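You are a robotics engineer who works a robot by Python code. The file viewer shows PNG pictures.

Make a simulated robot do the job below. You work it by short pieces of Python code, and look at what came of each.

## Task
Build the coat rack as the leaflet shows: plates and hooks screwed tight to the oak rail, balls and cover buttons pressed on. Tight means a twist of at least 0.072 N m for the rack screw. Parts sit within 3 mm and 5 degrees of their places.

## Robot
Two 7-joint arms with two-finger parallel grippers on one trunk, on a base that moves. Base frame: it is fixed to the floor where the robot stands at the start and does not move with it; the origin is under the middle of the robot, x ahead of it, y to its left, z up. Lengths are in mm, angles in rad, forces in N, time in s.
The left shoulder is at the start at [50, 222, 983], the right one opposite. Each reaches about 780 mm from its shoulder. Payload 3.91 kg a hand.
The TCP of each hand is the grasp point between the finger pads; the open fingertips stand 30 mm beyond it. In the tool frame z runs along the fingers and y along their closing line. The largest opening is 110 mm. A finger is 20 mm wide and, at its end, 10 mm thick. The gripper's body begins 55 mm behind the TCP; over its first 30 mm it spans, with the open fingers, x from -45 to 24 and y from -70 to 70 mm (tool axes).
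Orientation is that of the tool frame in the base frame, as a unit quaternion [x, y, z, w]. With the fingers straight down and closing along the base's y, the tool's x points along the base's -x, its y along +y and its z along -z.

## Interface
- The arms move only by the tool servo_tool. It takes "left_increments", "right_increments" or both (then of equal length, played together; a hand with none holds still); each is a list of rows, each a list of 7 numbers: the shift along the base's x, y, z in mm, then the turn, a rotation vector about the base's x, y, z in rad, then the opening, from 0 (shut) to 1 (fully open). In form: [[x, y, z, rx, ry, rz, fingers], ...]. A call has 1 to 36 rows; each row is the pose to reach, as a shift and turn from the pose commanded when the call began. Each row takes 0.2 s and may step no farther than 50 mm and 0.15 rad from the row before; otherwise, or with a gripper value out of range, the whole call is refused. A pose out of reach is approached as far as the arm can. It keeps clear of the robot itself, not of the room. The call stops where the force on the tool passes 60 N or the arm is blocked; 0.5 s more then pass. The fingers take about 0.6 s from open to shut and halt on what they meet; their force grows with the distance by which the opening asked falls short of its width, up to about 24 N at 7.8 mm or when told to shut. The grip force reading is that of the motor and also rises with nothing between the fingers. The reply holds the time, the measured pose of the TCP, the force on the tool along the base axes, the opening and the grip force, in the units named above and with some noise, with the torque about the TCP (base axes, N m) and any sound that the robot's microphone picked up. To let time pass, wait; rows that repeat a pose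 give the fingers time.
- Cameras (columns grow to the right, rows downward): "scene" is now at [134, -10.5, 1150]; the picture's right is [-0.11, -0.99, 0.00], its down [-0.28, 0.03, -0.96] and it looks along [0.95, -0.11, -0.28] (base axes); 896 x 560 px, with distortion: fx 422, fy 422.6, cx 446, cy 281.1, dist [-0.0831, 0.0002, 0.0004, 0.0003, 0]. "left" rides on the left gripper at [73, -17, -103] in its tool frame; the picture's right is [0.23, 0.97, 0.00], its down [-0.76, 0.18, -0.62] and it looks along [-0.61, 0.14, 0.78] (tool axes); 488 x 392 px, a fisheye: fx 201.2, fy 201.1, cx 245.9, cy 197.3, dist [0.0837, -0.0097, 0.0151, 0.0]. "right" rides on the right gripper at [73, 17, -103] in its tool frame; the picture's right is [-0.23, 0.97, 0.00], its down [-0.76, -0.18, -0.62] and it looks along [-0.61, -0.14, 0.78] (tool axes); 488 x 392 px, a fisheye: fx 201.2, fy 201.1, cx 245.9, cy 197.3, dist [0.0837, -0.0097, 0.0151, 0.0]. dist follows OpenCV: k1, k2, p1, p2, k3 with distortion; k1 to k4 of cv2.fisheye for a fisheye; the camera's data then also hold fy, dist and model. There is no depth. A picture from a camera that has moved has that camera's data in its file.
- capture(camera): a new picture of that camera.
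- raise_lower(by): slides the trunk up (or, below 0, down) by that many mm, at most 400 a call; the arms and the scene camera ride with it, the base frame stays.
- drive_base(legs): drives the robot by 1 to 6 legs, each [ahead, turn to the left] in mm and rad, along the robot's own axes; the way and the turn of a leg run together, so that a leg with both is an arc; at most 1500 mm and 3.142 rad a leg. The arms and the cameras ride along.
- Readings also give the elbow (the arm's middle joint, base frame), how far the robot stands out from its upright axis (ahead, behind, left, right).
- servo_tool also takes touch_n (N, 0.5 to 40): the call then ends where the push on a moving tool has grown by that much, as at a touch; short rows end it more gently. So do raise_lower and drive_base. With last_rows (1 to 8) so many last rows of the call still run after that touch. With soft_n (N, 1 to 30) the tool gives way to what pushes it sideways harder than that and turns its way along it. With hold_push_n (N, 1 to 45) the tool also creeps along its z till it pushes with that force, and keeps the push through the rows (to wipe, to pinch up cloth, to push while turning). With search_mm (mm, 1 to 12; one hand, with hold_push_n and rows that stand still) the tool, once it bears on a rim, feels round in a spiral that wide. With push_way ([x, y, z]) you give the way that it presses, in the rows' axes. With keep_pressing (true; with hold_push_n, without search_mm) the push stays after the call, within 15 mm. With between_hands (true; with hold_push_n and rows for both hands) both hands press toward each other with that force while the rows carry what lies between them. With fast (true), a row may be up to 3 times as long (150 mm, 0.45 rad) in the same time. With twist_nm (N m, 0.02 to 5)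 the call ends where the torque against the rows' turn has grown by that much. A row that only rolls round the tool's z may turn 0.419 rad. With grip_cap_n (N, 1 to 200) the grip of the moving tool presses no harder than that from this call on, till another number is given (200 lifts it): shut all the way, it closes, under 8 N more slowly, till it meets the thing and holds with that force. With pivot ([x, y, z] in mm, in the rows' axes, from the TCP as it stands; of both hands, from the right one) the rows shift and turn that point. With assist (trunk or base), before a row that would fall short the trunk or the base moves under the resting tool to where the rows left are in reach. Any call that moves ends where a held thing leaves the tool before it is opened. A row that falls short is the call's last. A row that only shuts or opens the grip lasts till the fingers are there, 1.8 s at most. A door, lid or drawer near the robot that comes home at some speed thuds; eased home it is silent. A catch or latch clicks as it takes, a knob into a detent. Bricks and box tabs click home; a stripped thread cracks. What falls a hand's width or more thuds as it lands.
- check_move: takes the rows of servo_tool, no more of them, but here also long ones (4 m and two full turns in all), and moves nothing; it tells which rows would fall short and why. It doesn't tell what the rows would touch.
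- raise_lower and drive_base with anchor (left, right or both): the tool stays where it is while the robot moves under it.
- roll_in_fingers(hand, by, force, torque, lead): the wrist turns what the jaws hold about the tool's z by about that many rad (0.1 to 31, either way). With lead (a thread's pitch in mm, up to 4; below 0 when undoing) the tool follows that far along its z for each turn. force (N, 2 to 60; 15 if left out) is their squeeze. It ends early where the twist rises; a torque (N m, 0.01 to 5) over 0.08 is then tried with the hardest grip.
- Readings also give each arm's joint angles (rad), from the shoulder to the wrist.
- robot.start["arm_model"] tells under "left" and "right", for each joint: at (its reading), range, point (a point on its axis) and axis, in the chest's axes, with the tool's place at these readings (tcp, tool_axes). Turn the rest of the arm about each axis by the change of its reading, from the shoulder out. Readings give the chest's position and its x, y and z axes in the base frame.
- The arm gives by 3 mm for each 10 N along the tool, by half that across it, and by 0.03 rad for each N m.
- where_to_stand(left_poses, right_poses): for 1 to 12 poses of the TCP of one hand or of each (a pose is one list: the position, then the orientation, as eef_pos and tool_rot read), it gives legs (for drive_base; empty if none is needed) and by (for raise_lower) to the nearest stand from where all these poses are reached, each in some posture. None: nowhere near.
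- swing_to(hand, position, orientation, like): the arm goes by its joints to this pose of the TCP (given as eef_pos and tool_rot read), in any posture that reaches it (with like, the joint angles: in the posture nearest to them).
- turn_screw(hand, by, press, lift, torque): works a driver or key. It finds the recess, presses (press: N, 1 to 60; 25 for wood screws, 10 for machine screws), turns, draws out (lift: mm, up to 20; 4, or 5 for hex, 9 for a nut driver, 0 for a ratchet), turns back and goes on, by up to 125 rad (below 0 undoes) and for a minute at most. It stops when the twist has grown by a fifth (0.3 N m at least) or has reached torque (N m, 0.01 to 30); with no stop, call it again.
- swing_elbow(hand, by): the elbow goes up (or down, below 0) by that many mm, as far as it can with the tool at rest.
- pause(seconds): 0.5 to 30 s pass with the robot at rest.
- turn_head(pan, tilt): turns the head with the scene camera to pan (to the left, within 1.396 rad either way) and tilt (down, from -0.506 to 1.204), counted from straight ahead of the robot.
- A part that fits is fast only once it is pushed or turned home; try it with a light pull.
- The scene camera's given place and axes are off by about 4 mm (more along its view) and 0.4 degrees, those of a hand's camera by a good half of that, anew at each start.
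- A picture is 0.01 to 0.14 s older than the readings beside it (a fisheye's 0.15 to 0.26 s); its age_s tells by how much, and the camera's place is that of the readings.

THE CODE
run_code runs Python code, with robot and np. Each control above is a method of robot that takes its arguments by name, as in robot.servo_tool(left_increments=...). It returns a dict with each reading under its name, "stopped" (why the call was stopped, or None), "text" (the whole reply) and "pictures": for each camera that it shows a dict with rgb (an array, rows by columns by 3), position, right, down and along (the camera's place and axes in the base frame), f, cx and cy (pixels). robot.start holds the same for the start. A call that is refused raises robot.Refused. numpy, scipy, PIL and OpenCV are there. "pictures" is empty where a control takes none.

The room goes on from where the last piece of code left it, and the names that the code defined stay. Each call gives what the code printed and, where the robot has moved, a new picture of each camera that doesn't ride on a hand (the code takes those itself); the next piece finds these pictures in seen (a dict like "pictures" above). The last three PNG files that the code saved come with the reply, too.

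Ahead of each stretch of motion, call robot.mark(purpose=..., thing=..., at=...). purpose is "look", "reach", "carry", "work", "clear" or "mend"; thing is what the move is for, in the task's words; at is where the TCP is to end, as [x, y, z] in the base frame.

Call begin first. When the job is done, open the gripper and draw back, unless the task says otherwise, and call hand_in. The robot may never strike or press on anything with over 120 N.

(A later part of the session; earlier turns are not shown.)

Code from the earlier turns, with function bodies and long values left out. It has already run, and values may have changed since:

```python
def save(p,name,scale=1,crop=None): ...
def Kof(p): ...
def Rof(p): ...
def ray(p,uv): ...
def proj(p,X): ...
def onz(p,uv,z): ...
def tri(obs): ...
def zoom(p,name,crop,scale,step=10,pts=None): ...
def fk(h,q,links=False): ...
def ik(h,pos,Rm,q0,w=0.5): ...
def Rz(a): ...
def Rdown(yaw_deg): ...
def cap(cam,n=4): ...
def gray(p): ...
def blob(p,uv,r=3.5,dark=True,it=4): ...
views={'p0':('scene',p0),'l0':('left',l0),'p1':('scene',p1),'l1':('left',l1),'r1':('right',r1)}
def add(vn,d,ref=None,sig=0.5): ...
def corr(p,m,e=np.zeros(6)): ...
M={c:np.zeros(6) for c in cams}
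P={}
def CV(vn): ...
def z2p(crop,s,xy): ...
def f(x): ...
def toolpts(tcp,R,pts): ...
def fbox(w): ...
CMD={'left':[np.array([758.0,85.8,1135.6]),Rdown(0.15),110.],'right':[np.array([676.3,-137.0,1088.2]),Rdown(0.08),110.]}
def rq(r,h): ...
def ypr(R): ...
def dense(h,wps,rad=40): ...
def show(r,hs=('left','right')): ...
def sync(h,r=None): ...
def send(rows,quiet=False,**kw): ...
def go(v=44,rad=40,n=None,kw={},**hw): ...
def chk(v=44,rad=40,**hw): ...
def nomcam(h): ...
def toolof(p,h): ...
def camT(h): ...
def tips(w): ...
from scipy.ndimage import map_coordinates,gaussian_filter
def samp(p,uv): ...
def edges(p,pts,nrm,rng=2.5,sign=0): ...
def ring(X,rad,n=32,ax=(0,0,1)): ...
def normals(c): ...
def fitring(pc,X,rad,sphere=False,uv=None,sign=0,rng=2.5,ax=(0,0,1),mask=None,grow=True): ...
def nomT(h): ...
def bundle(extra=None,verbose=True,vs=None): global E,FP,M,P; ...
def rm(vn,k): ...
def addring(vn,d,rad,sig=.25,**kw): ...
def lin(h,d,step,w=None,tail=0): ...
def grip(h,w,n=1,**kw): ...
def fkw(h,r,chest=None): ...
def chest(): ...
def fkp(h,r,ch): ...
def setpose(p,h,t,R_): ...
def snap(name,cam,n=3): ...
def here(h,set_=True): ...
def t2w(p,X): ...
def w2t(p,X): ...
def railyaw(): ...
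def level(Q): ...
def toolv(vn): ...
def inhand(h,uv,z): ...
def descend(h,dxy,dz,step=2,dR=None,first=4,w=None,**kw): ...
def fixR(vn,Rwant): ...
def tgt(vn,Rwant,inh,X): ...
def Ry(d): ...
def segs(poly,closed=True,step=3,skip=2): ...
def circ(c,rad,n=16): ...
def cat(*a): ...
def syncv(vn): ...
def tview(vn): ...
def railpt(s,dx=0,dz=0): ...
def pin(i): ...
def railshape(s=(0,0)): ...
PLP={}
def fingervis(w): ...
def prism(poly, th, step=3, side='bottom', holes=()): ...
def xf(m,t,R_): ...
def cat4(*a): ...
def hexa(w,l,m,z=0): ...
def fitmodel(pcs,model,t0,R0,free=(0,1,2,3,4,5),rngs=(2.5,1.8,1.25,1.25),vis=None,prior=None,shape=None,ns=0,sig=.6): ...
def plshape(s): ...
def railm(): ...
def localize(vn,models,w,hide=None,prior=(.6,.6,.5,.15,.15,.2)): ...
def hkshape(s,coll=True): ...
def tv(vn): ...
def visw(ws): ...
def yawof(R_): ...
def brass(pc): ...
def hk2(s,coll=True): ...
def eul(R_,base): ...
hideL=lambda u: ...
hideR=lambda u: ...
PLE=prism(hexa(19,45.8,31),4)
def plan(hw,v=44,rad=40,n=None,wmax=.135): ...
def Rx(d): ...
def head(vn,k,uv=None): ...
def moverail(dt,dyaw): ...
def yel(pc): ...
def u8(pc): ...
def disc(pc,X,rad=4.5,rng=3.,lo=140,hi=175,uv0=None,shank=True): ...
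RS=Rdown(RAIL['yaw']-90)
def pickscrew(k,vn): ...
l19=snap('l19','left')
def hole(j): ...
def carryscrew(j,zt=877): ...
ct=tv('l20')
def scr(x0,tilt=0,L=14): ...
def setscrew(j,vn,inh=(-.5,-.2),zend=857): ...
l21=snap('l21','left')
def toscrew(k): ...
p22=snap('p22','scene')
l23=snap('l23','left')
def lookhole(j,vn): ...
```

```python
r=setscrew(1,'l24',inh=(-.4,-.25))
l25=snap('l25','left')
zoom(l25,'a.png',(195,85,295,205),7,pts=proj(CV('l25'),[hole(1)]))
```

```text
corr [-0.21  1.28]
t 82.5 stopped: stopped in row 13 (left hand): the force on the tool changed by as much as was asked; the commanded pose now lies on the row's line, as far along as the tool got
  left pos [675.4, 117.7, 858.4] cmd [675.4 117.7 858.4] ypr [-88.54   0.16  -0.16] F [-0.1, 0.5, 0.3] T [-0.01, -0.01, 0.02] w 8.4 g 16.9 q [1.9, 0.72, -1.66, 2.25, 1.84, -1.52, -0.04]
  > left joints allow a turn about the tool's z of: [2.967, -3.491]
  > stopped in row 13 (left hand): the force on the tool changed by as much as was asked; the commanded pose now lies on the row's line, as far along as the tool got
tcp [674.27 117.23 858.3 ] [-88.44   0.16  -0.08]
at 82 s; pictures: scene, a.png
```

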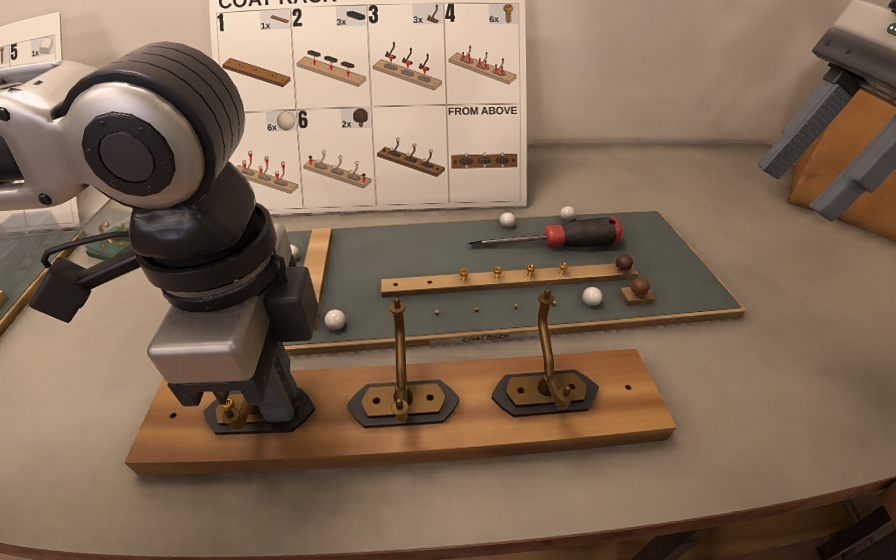

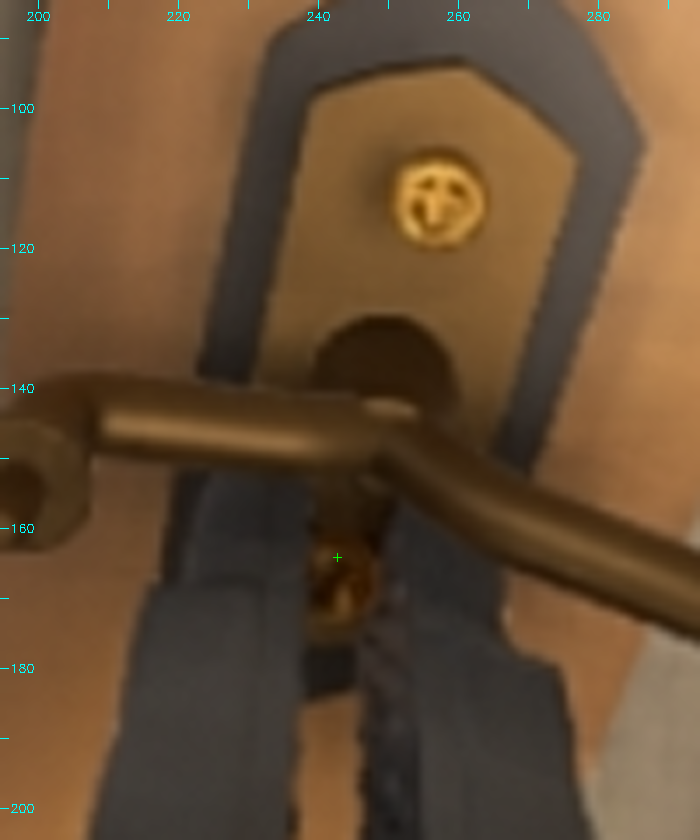

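```python
def nextscrew(k,j,a,b,c):
    toscrew(k);snap(a,'left');p_=snap(a+'s','scene');zoom(p_,'b.png',(180,340,620,450),4)
    r=pickscrew(k,a);pc=snap(b,'left');print('in hand',w2t(pc,P[k]))
    assert 7.5<r['left_gripper_width']<9.3
    carryscrew(j,876);lookhole(j,c)
nextscrew('s3',2,'l26','l27','l28')
```

```text
s3 seen [824.12 -35.62 827.7 ] map [825.5  -37.15 827.65] 0.7132140874590069
err [ 0.24 -0.33 -0.14]
t 87.9 stopped: None
  left pos [826.4, -34.2, 853.6] cmd [824.3 -35.6 854.3] ypr [-88.22  -0.24   0.08] F [-1.0, 0.7, 0.4] T [-0.03, -0.01, -0.01] w 8.4 g 13.8 q [1.81, 0.08, -1.7, 1.31, 1.82, -1.53, -0.33]
  > left joints allow a turn about the tool's z of: [2.618, -3.665]
in hand [-1.97  0.42 26.66]
l28 loc [ 0.1   0.82 -0.63  0.01 -0.03  0.01] res 0.157 130
hole seen [-0.21  0.03  0.  ] 0.20151121605551853 0.16399494696899858 tcp [676.16  43.37 876.08]
at 90 s; pictures: scene, b.png, a.png
```

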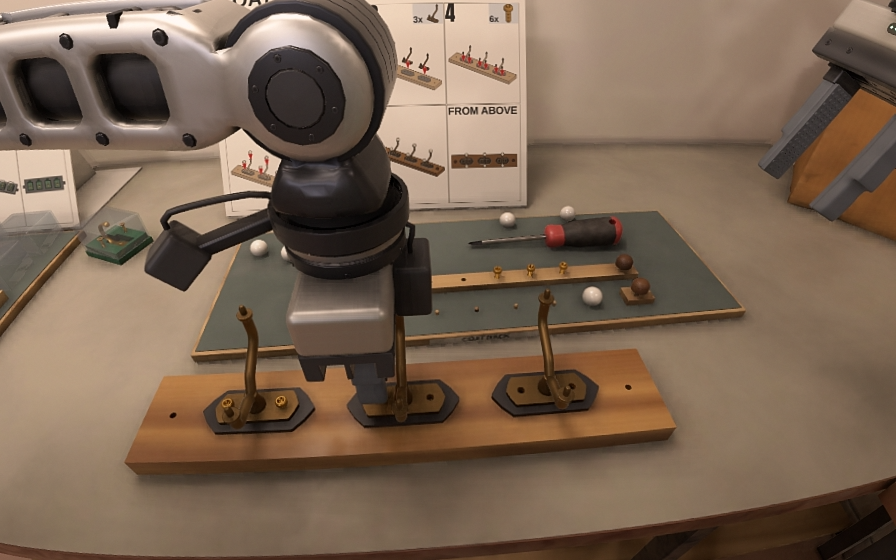

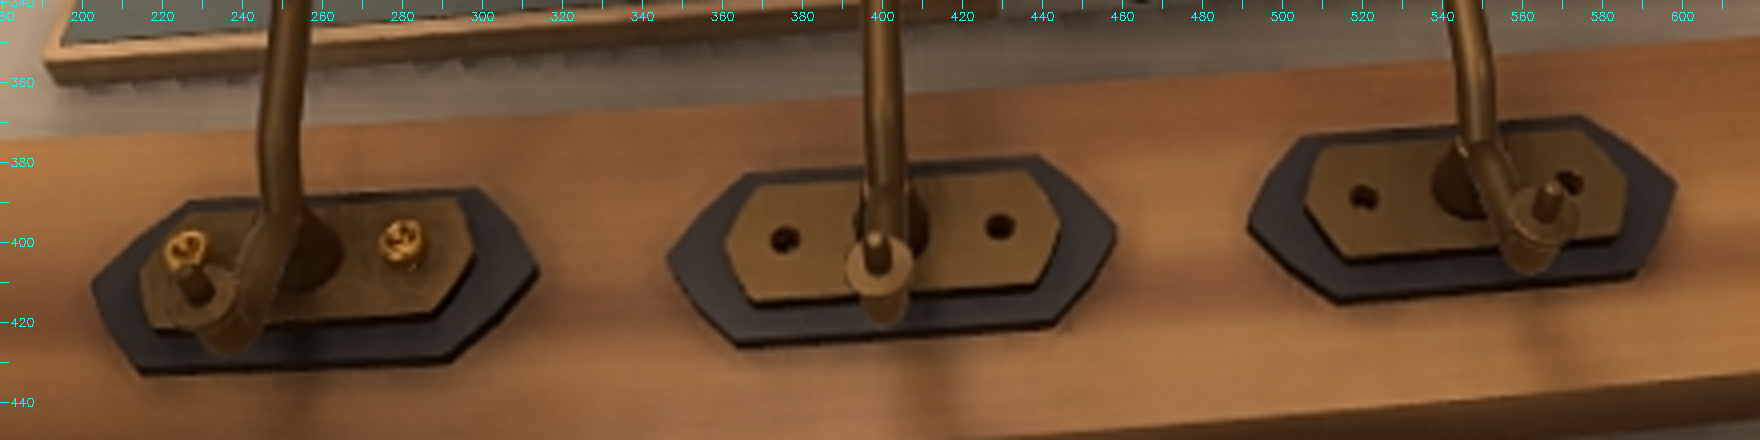

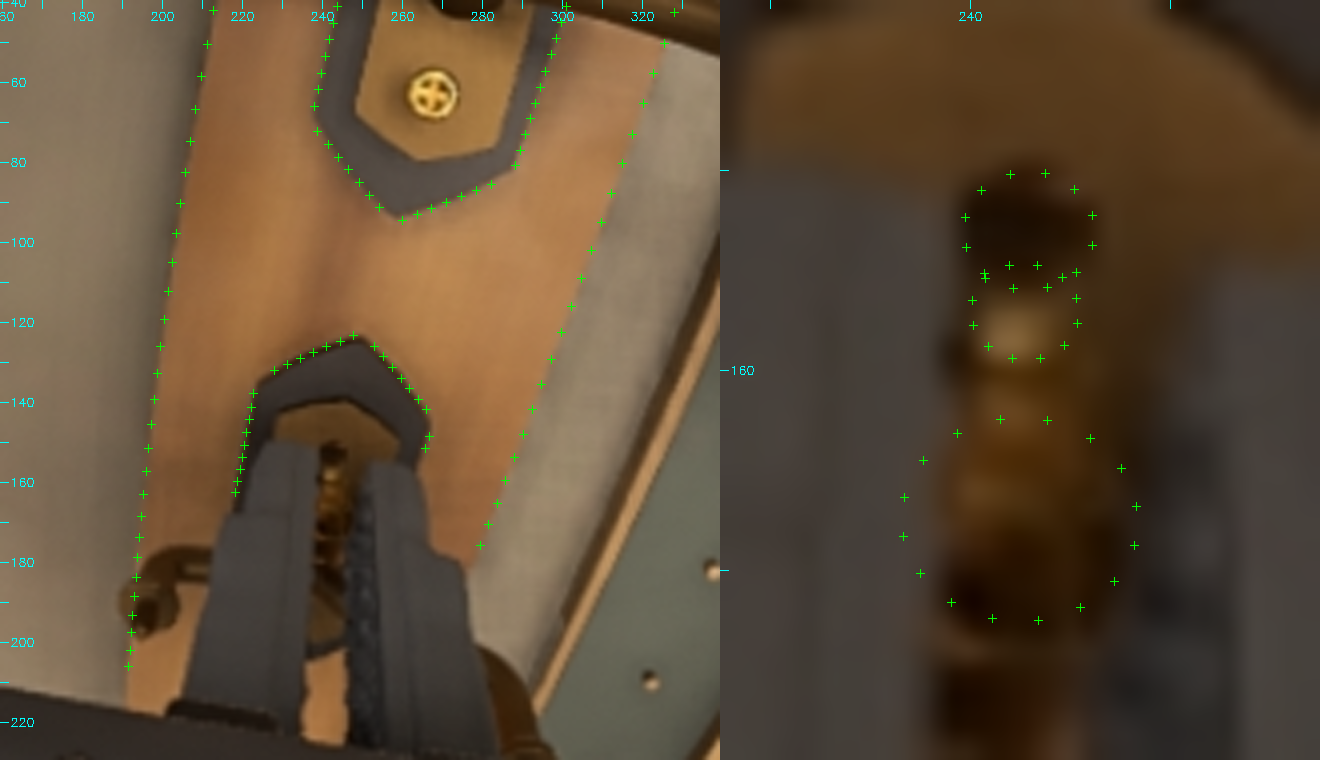

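```python
V=lambda n:views[n][1]
def rowimg(ns,x0s): save(np.hstack([zoom(V(n),None,(233,145,253,180),20,pts=proj(ct,scr(x))) for n,x in zip(ns,x0s)]),'a.png')
save(np.vstack([np.hstack([zoom(V(n),None,(233,148,253,178),18) for n in ns]) for ns in(['l19','l23','l27'],['l20','l24','l28'])]+[np.hstack([zoom(u8(yel(V(n))),None,(233,148,253,178),18) for n in['l19','l23','l27']])]),'a.png')
def prof(n):
    g=yel(V(n))['rgb'][...,0];vs=np.arange(150,180,.25);us=243-(vs-167)*.03
    return vs,np.mean([map_coordinates(g,[vs,us+o],order=1) for o in(-1,0,1)],0)
for n in('l19','l23','l27'):
    vs,g=prof(n);th=(np.percentile(g,90)+np.percentile(g,10))/2;k=vs[g>th];print(n,k.min(),k.max())
```

```text
l19 159.0 173.25
l23 158.75 172.75
l27 161.25 174.5
at 90 s; pictures: a.png
```

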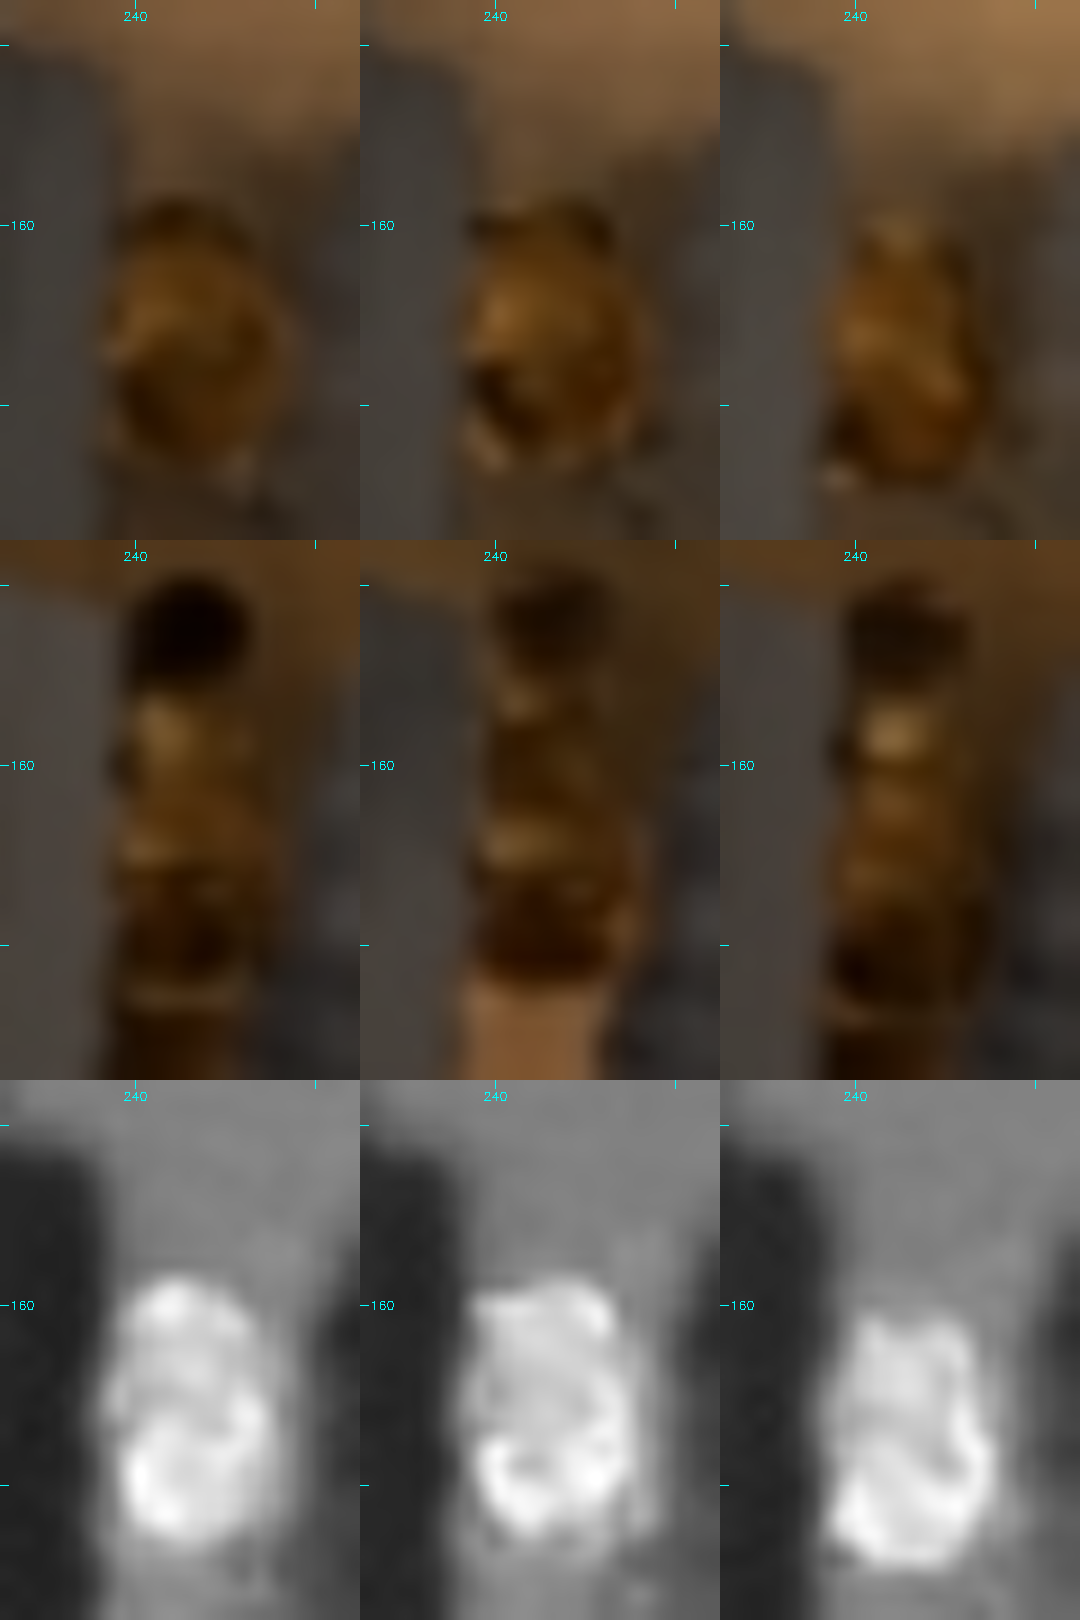

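```python
r=setscrew(2,'l28',inh=(-1.45,-.25))
l29=snap('l29','left')
zoom(l29,'a.png',(195,85,295,205),7,pts=proj(CV('l29'),[hole(2)]))
```

```text
corr [-0.15  1.68]
t 93.3 stopped: None
  left pos [676.1, 46.5, 858.1] cmd [675.8  45.6 857.4] ypr [-88.06  -0.33  -0.48] F [-0.6, 0.3, 1.2] T [0.02, 0.0, -0.02] w 8.4 g 13.8 q [1.9, 0.45, -1.66, 2.12, 1.85, -1.46, 0.1]
  > left joints allow a turn about the tool's z of: [3.142, -3.665]
tcp [675.56  45.3  858.18] [-88.15  -0.2   -0.36]
at 93 s; pictures: scene, a.png
```

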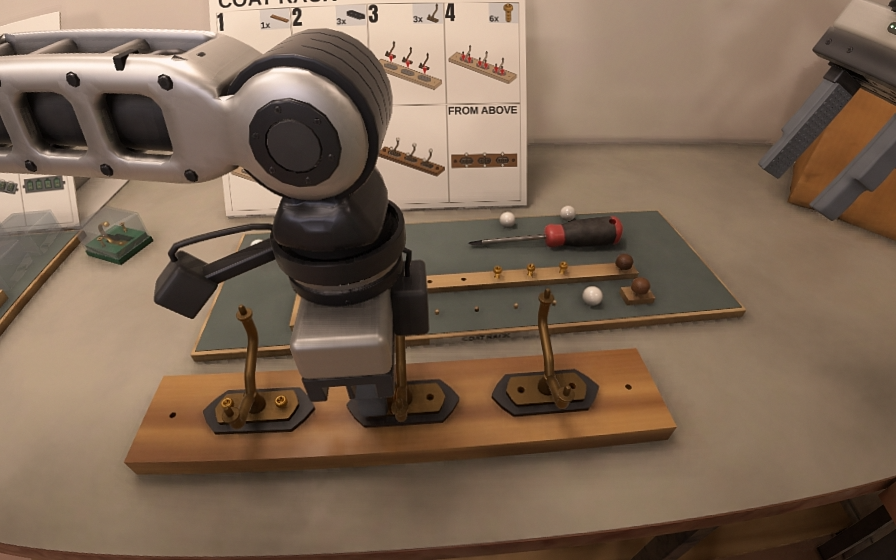

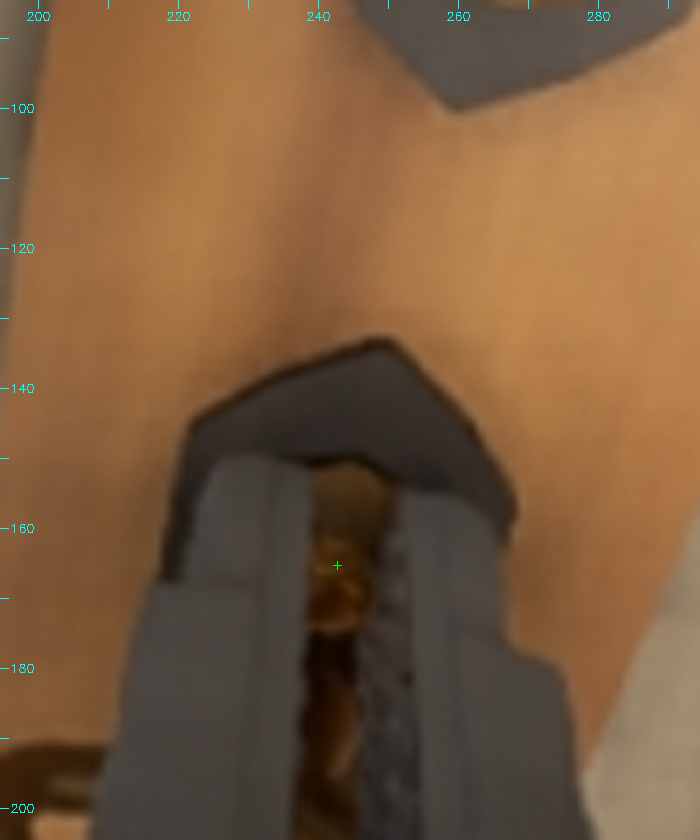

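```python
def pickscrew(k,vn):
    pc=CV(vn);uv,sc=disc(pc,P[k]);X=onz(pc,uv,827.7);print(k,'seen',X,'map',P[k],sc)
    assert np.linalg.norm(X-P[k])<3
    X=np.r_[(.3*X+.7*P[k])[:2],827.7];here('left');T=X-RS@[0,-.2,26.6]
    robot.mark(purpose='reach',thing='screw',at=list(T.round(1)))
    go(v=10,left=[(T+[0,0,10],RS,17),(T,RS,16)],kw=dict(quiet=True));print('err',here('left',0)[0]-T)
    return grip('left',0,grip_cap_n=14)
def nextscrew(k,j,a,b,c):
    toscrew(k);snap(a,'left');p_=snap(a+'s','scene');zoom(p_,'b.png',(180,340,620,450),4)
    r=pickscrew(k,a);pc=snap(b,'left');print('in hand',w2t(pc,P[k]))
    vs,g=prof(b);th=(np.percentile(g,90)+np.percentile(g,10))/2;kk=vs[g>th];print('profile',kk.min(),kk.max(),'x0',-.45-.78*(kk.max()-173))
    assert 7.5<r['left_gripper_width']<9.3
    carryscrew(j,876);lookhole(j,c)
    save(np.hstack([zoom(V(n),None,(233,148,253,178),14) for n in['l23',b,'l24',c]]),'c.png')
nextscrew('s4',3,'l30','l31','l32')
```

```text
s4 seen [826.53 -72.58 827.7 ] map [827.39 -73.07 827.7 ] 0.7319601769454803
err [-0.19 -1.34 -0.14]
t 99.3 stopped: None
  left pos [827.9, -73.9, 853.9] cmd [827.3 -72.9 854.3] ypr [-88.06  -0.08   0.08] F [0.1, 0.1, 0.1] T [0.0, 0.03, 0.03] w 8.1 g 13.5 q [1.8, -0.06, -1.7, 1.15, 1.84, -1.53, -0.35]
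  > left joints allow a turn about the tool's z of: [2.618, -3.491]
in hand [ 1.54  0.05 26.46]
profile 159.0 172.25 x0 0.13499999999999995
l32 loc [-0.24  0.49 -0.29  0.01 -0.01 -0.16] res 0.143 129
hole seen [ 0.56 -0.16  0.  ] 0.30486958170888256 0.12071543189989019 tcp [677.52   3.14 876.46]
at 102 s; pictures: scene, b.png, a.png, c.png
```

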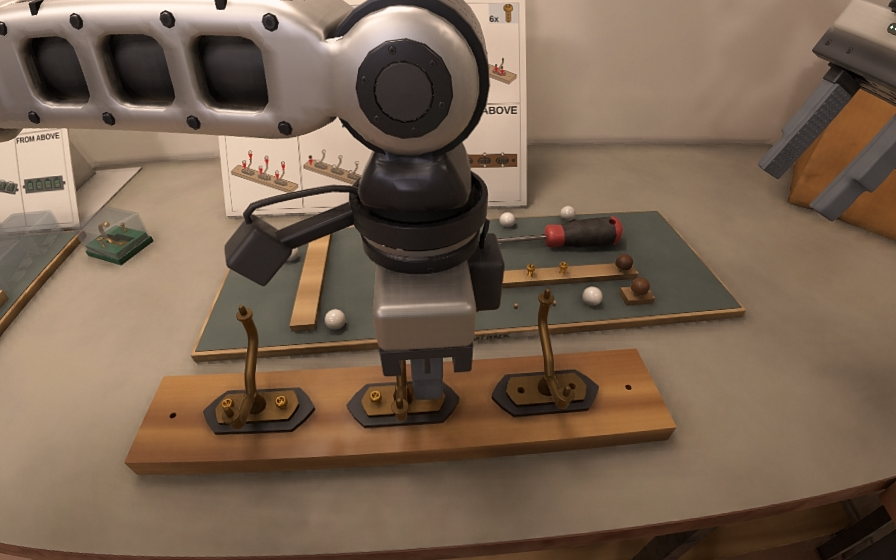

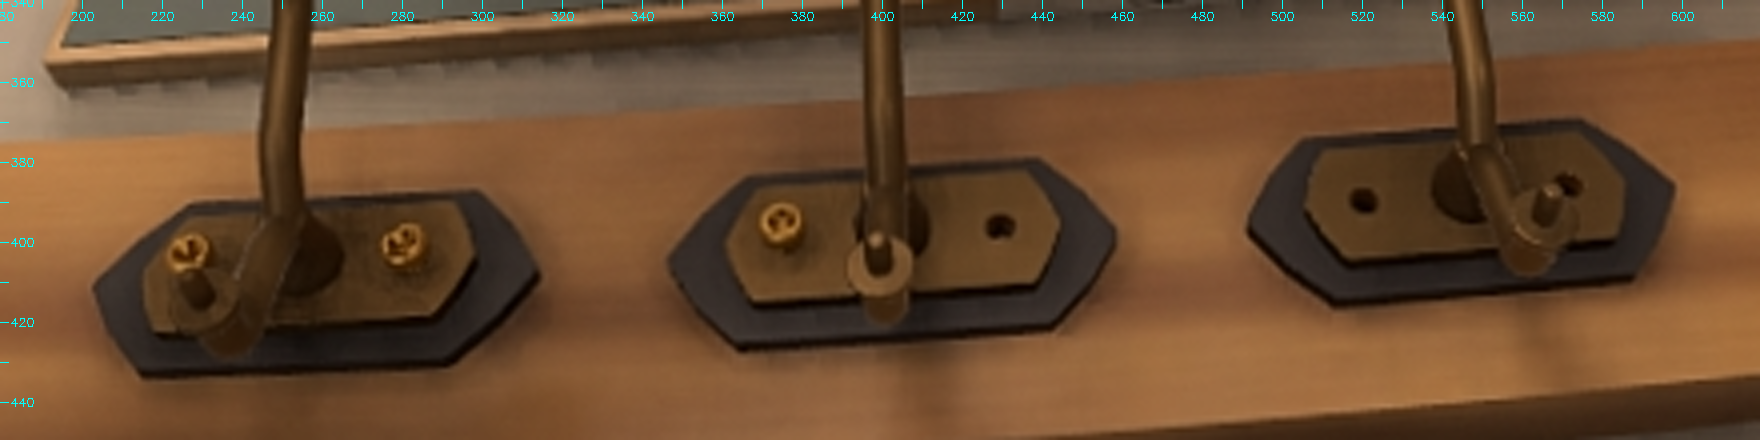

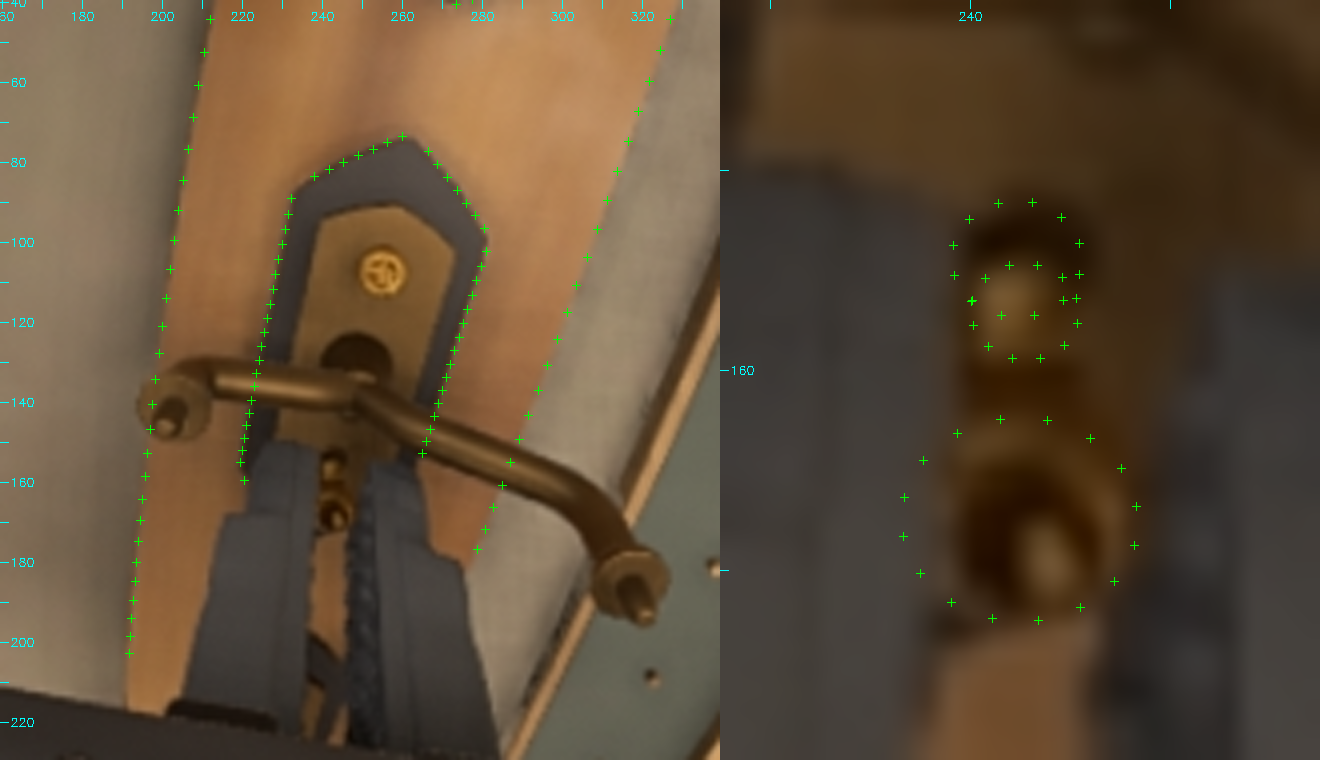

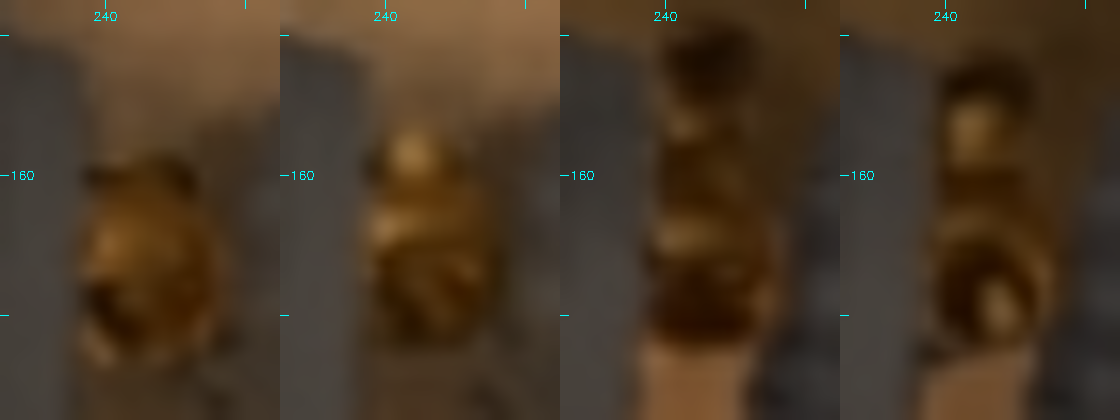

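```python
def setscrew(j,vn,inh=(-.5,-.2),off=(0,0),zend=856.6):
    d=tgt(vn,RS,[inh[0],inh[1],0],hole(j)+np.r_[off,0]);z0=toolv(vn)[0][2];print('corr',d[:2])
    assert np.abs(d[:2]).max()<2.8
    zs=[2.2,4.2]+list(np.arange(5.6,z0-zend,1.3))
    r=descend('left',d,0,step=zs,dR=fixR(vn,RS),touch_n=3);t,R_=here('left',0);print('tcp',t,ypr(R_));return r
r=setscrew(3,'l32',inh=(.3,-.25),off=(.35,0))
l33=snap('l33','left')
zoom(l33,'a.png',(195,85,295,205),7,pts=proj(CV('l33'),[hole(3)]))
```

```text
corr [ 0.19 -1.83]
t 104.8 stopped: None
  left pos [679.3, 2.4, 857.4] cmd [677.5   0.1 857.4] ypr [-88.06   0.08   0.08] F [0.7, 0.9, 2.4] T [0.01, -0.06, -0.01] w 8.1 g 13.6 q [1.9, 0.29, -1.66, 2.0, 1.87, -1.45, 0.13]
  > left joints allow a turn about the tool's z of: [3.142, -3.491]
tcp [677.91   1.67 857.85] [-88.1    0.13   0.16]
at 105 s; pictures: scene, a.png
```

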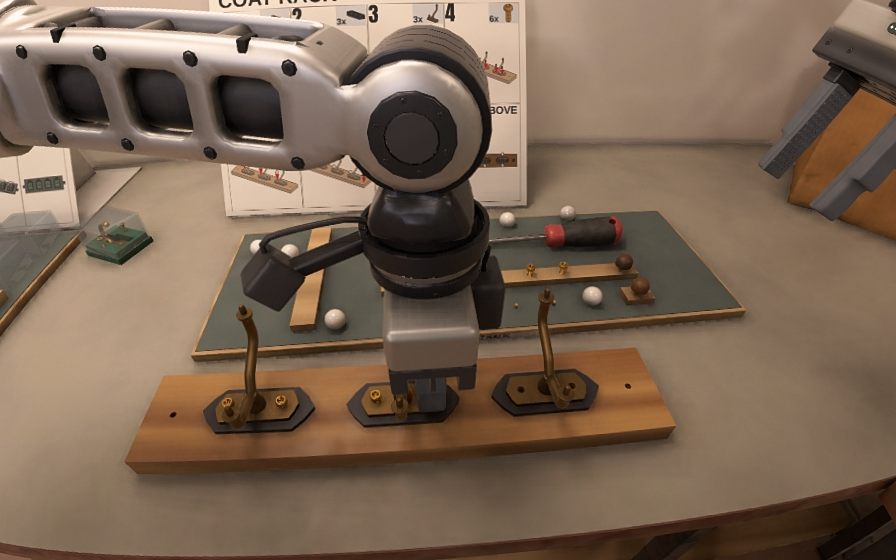

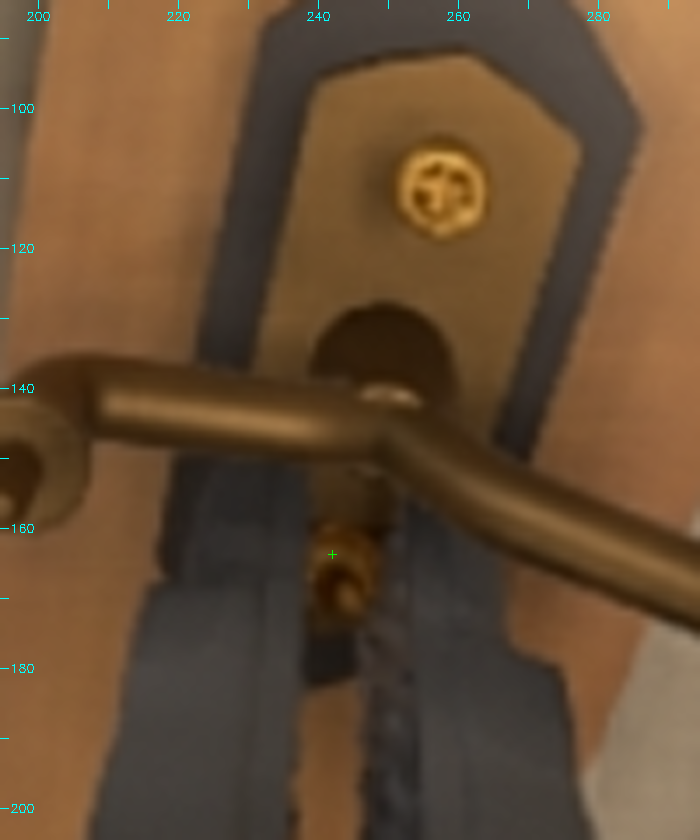

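```python
here('left')
chk(left=[(np.r_[CMD['left'][0][:2],950],RS,17),([790,-100,945],RS,17),(np.r_[P['s6'][:2],900],RS,17),(np.r_[P['s6'][:2],854],RS,17),(np.r_[P['s6'][:2],900],RS,17),([681,-113,955],RS,17),([681,-113,857],RS,17)])
nextscrew('s5',4,'l34','l35','l36')
```

```text
17 every row is in reach
s5 seen [ 829.14 -107.81  827.7 ] map [ 829.37 -109.08  828.12] 0.753463142175838
err [-0.13 -1.3   1.55]
t 110.5 stopped: None
  left pos [831.2, -109.7, 854.2] cmd [ 829.5 -108.7  854.3] ypr [-88.62  -0.24   0.25] F [0.5, -0.3, -0.1] T [0.0, -0.02, 0.01] w 8.4 g 14.0 q [1.78, -0.19, -1.68, 0.98, 1.82, -1.56, -0.39]
  > left joints allow a turn about the tool's z of: [2.618, -3.491]
in hand [ 0.72 -0.15 26.9 ]
profile 157.5 171.5 x0 0.72
l36 loc [-0.1  -0.03 -0.38 -0.02 -0.03 -0.02] res 0.23 130
hole seen [-0.4  -0.01  0.  ] 0.07156626962385625 0.19117971708081782 tcp [679.93 -70.09 876.18]
at 113 s; pictures: scene, b.png, a.png, c.png
```

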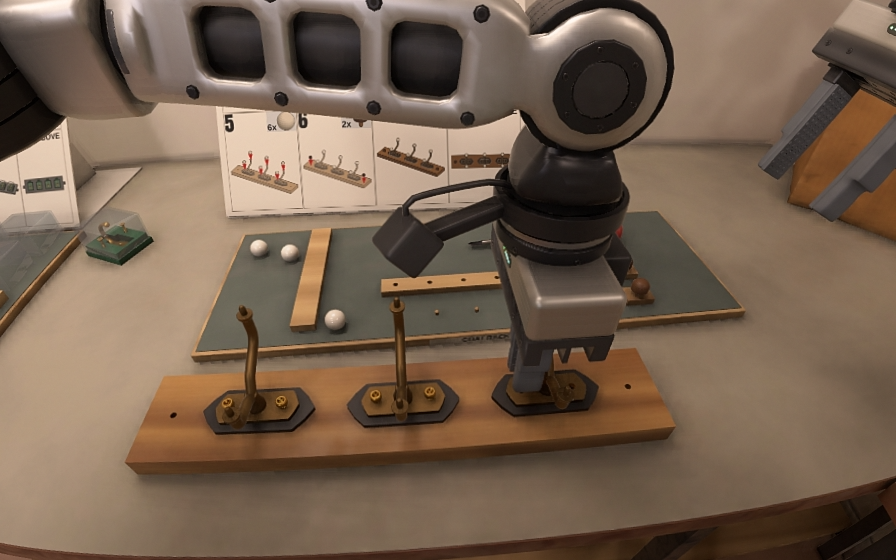

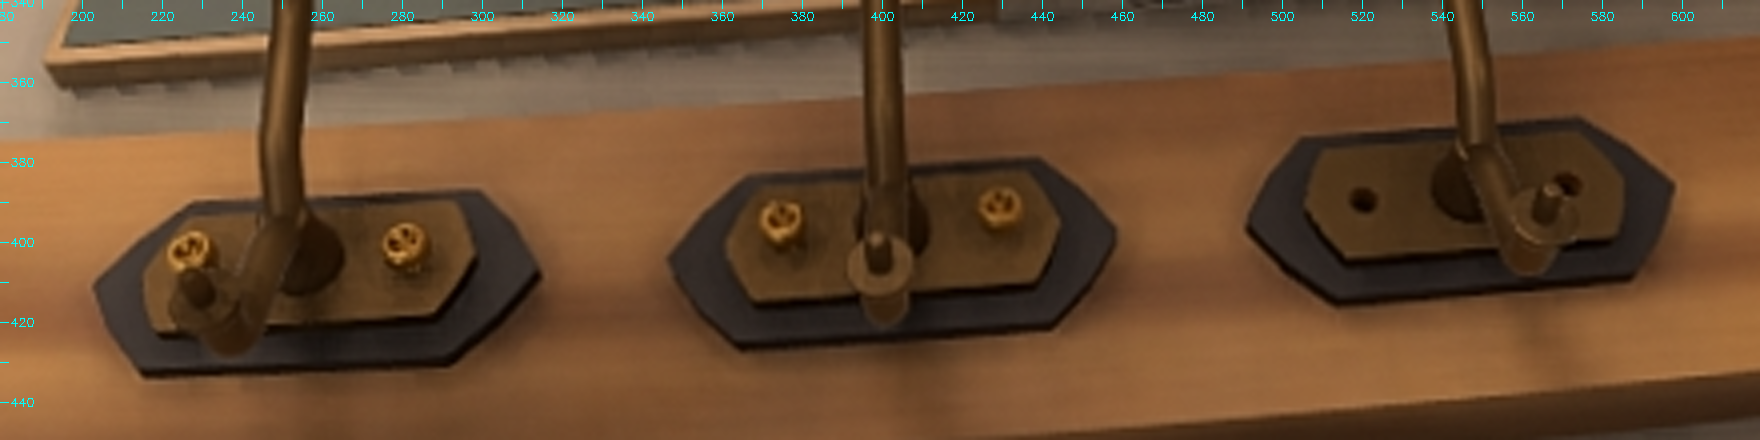

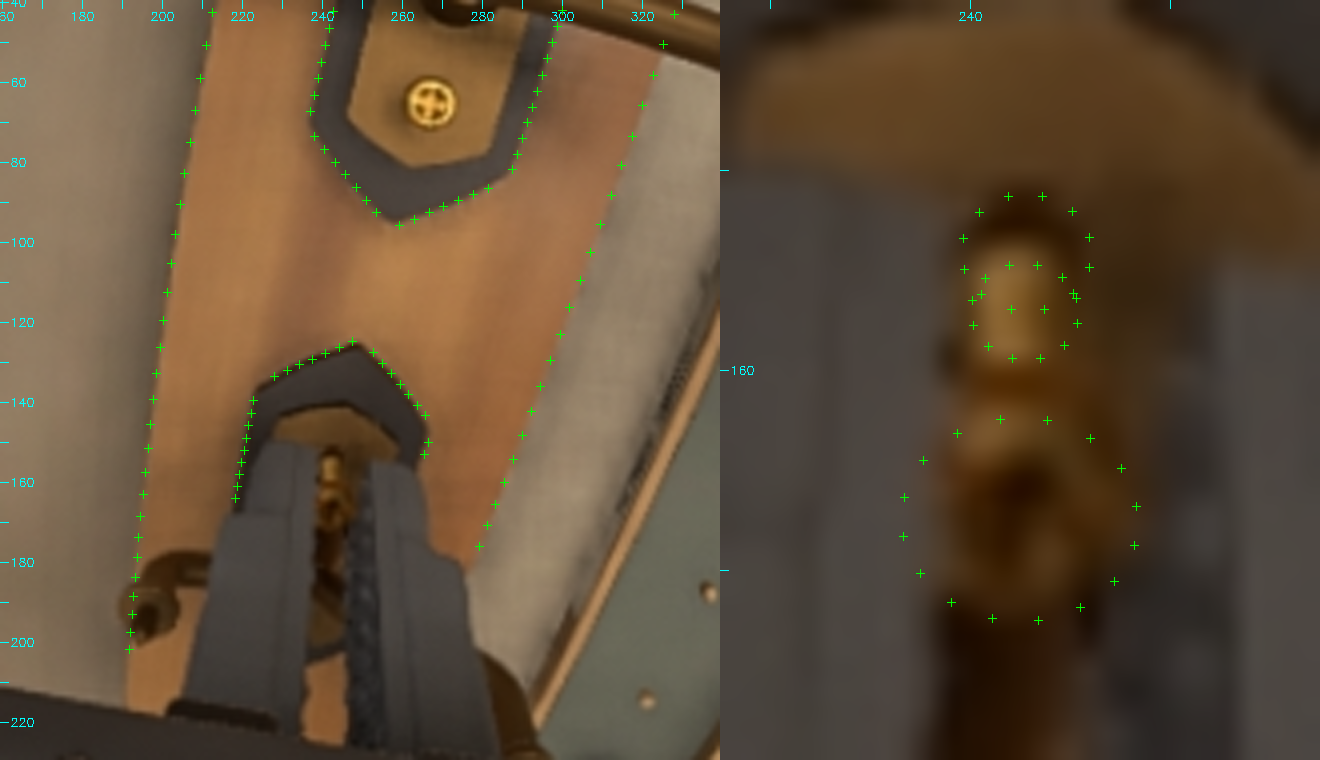

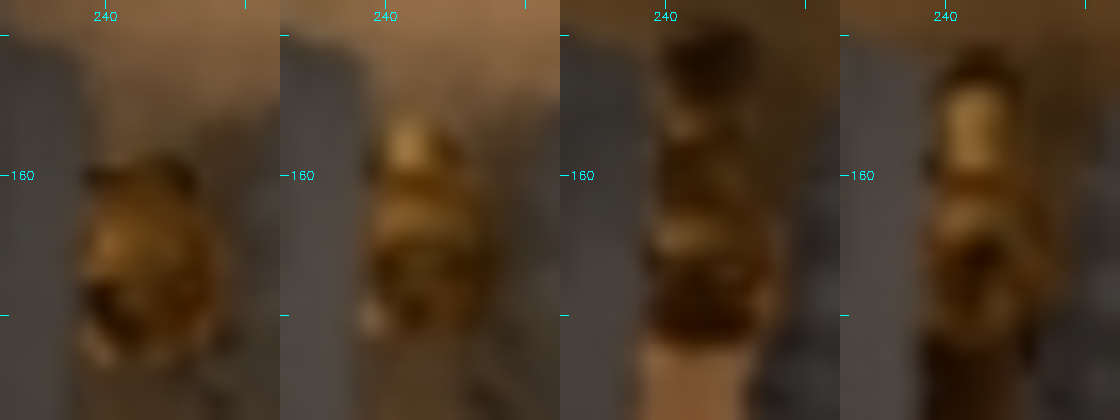

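```python
r=setscrew(4,'l36',inh=(.9,-.3),off=(-.25,0))
l37=snap('l37','left')
zoom(l37,'a.png',(195,85,295,205),7,pts=proj(CV('l37'),[hole(4)]))
```

```text
corr [-0.24 -1.87]
t 116.0 stopped: stopped in row 13 (left hand): the force on the tool changed by as much as was asked; the commanded pose now lies on the row's line, as far along as the tool got
  left pos [680.4, -71.0, 858.4] cmd [680.4 -71.  858.4] ypr [-87.89  -0.24   0.09] F [0.4, 0.6, -0.6] T [0.01, 0.0, 0.0] w 8.4 g 13.9 q [1.9, 0.04, -1.66, 1.77, 1.88, -1.44, 0.16]
  > left joints allow a turn about the tool's z of: [3.142, -3.491]
  > stopped in row 13 (left hand): the force on the tool changed by as much as was asked; the commanded pose now lies on the row's line, as far along as the tool got
tcp [679.08 -72.23 858.48] [-88.06  -0.31   0.03]
at 116 s; pictures: scene, a.png
```

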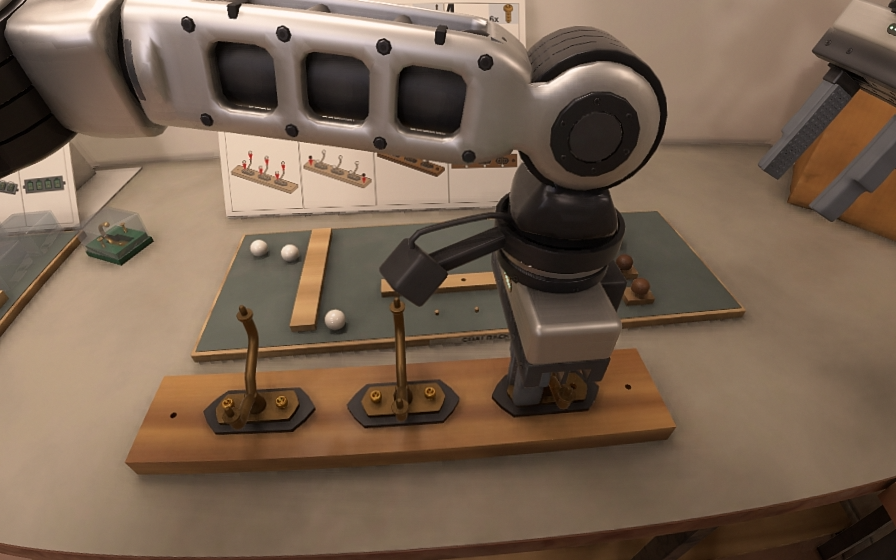

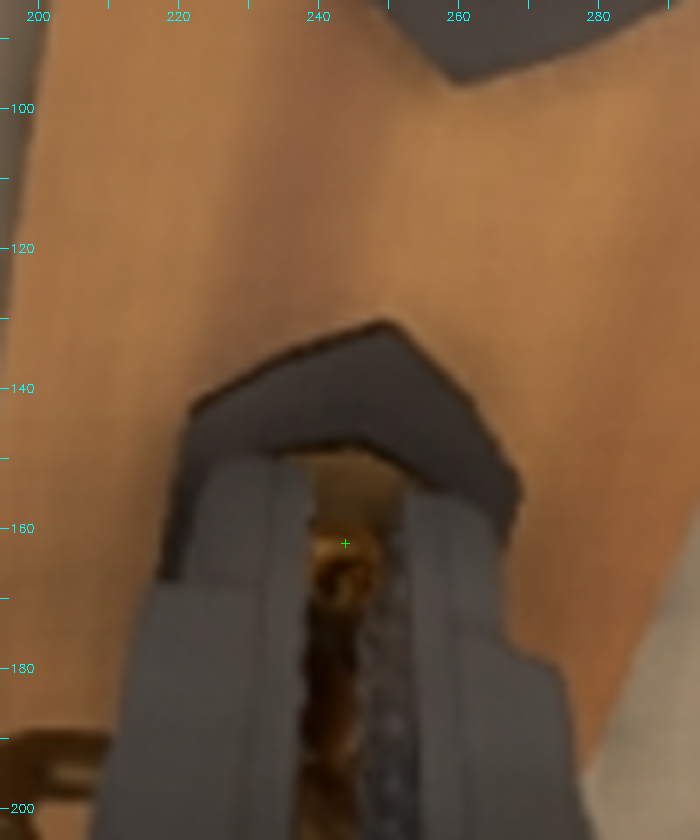

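```python
nextscrew('s6',5,'l38','l39','l40')
```

```text
s6 seen [ 831.65 -144.84  827.7 ] map [ 831.2  -144.81  827.77] 0.7679367537622517
err [-0.99  0.2  -0.88]
t 120.9 stopped: None
  left pos [832.1, -145.0, 853.3] cmd [ 831.5 -144.8  854.3] ypr [-88.54  -0.24  -0.08] F [-0.5, 0.7, -0.9] T [0.01, 0.0, 0.02] w 8.1 g 17.5 q [1.77, -0.35, -1.7, 0.76, 1.83, -1.57, -0.45]
  > left joints allow a turn about the tool's z of: [2.443, -3.491]
in hand [-0.23  0.54 25.66]
profile 160.0 173.0 x0 -0.45
l40 loc [-0.44  0.01 -0.58 -0.01 -0.01 -0.07] res 0.243 128
hole seen [-0.43 -0.92  0.  ] -0.40442509150647876 0.23991624049357071 tcp [ 681.08 -113.12  876.67]
at 123 s; pictures: scene, b.png, a.png, c.png
```

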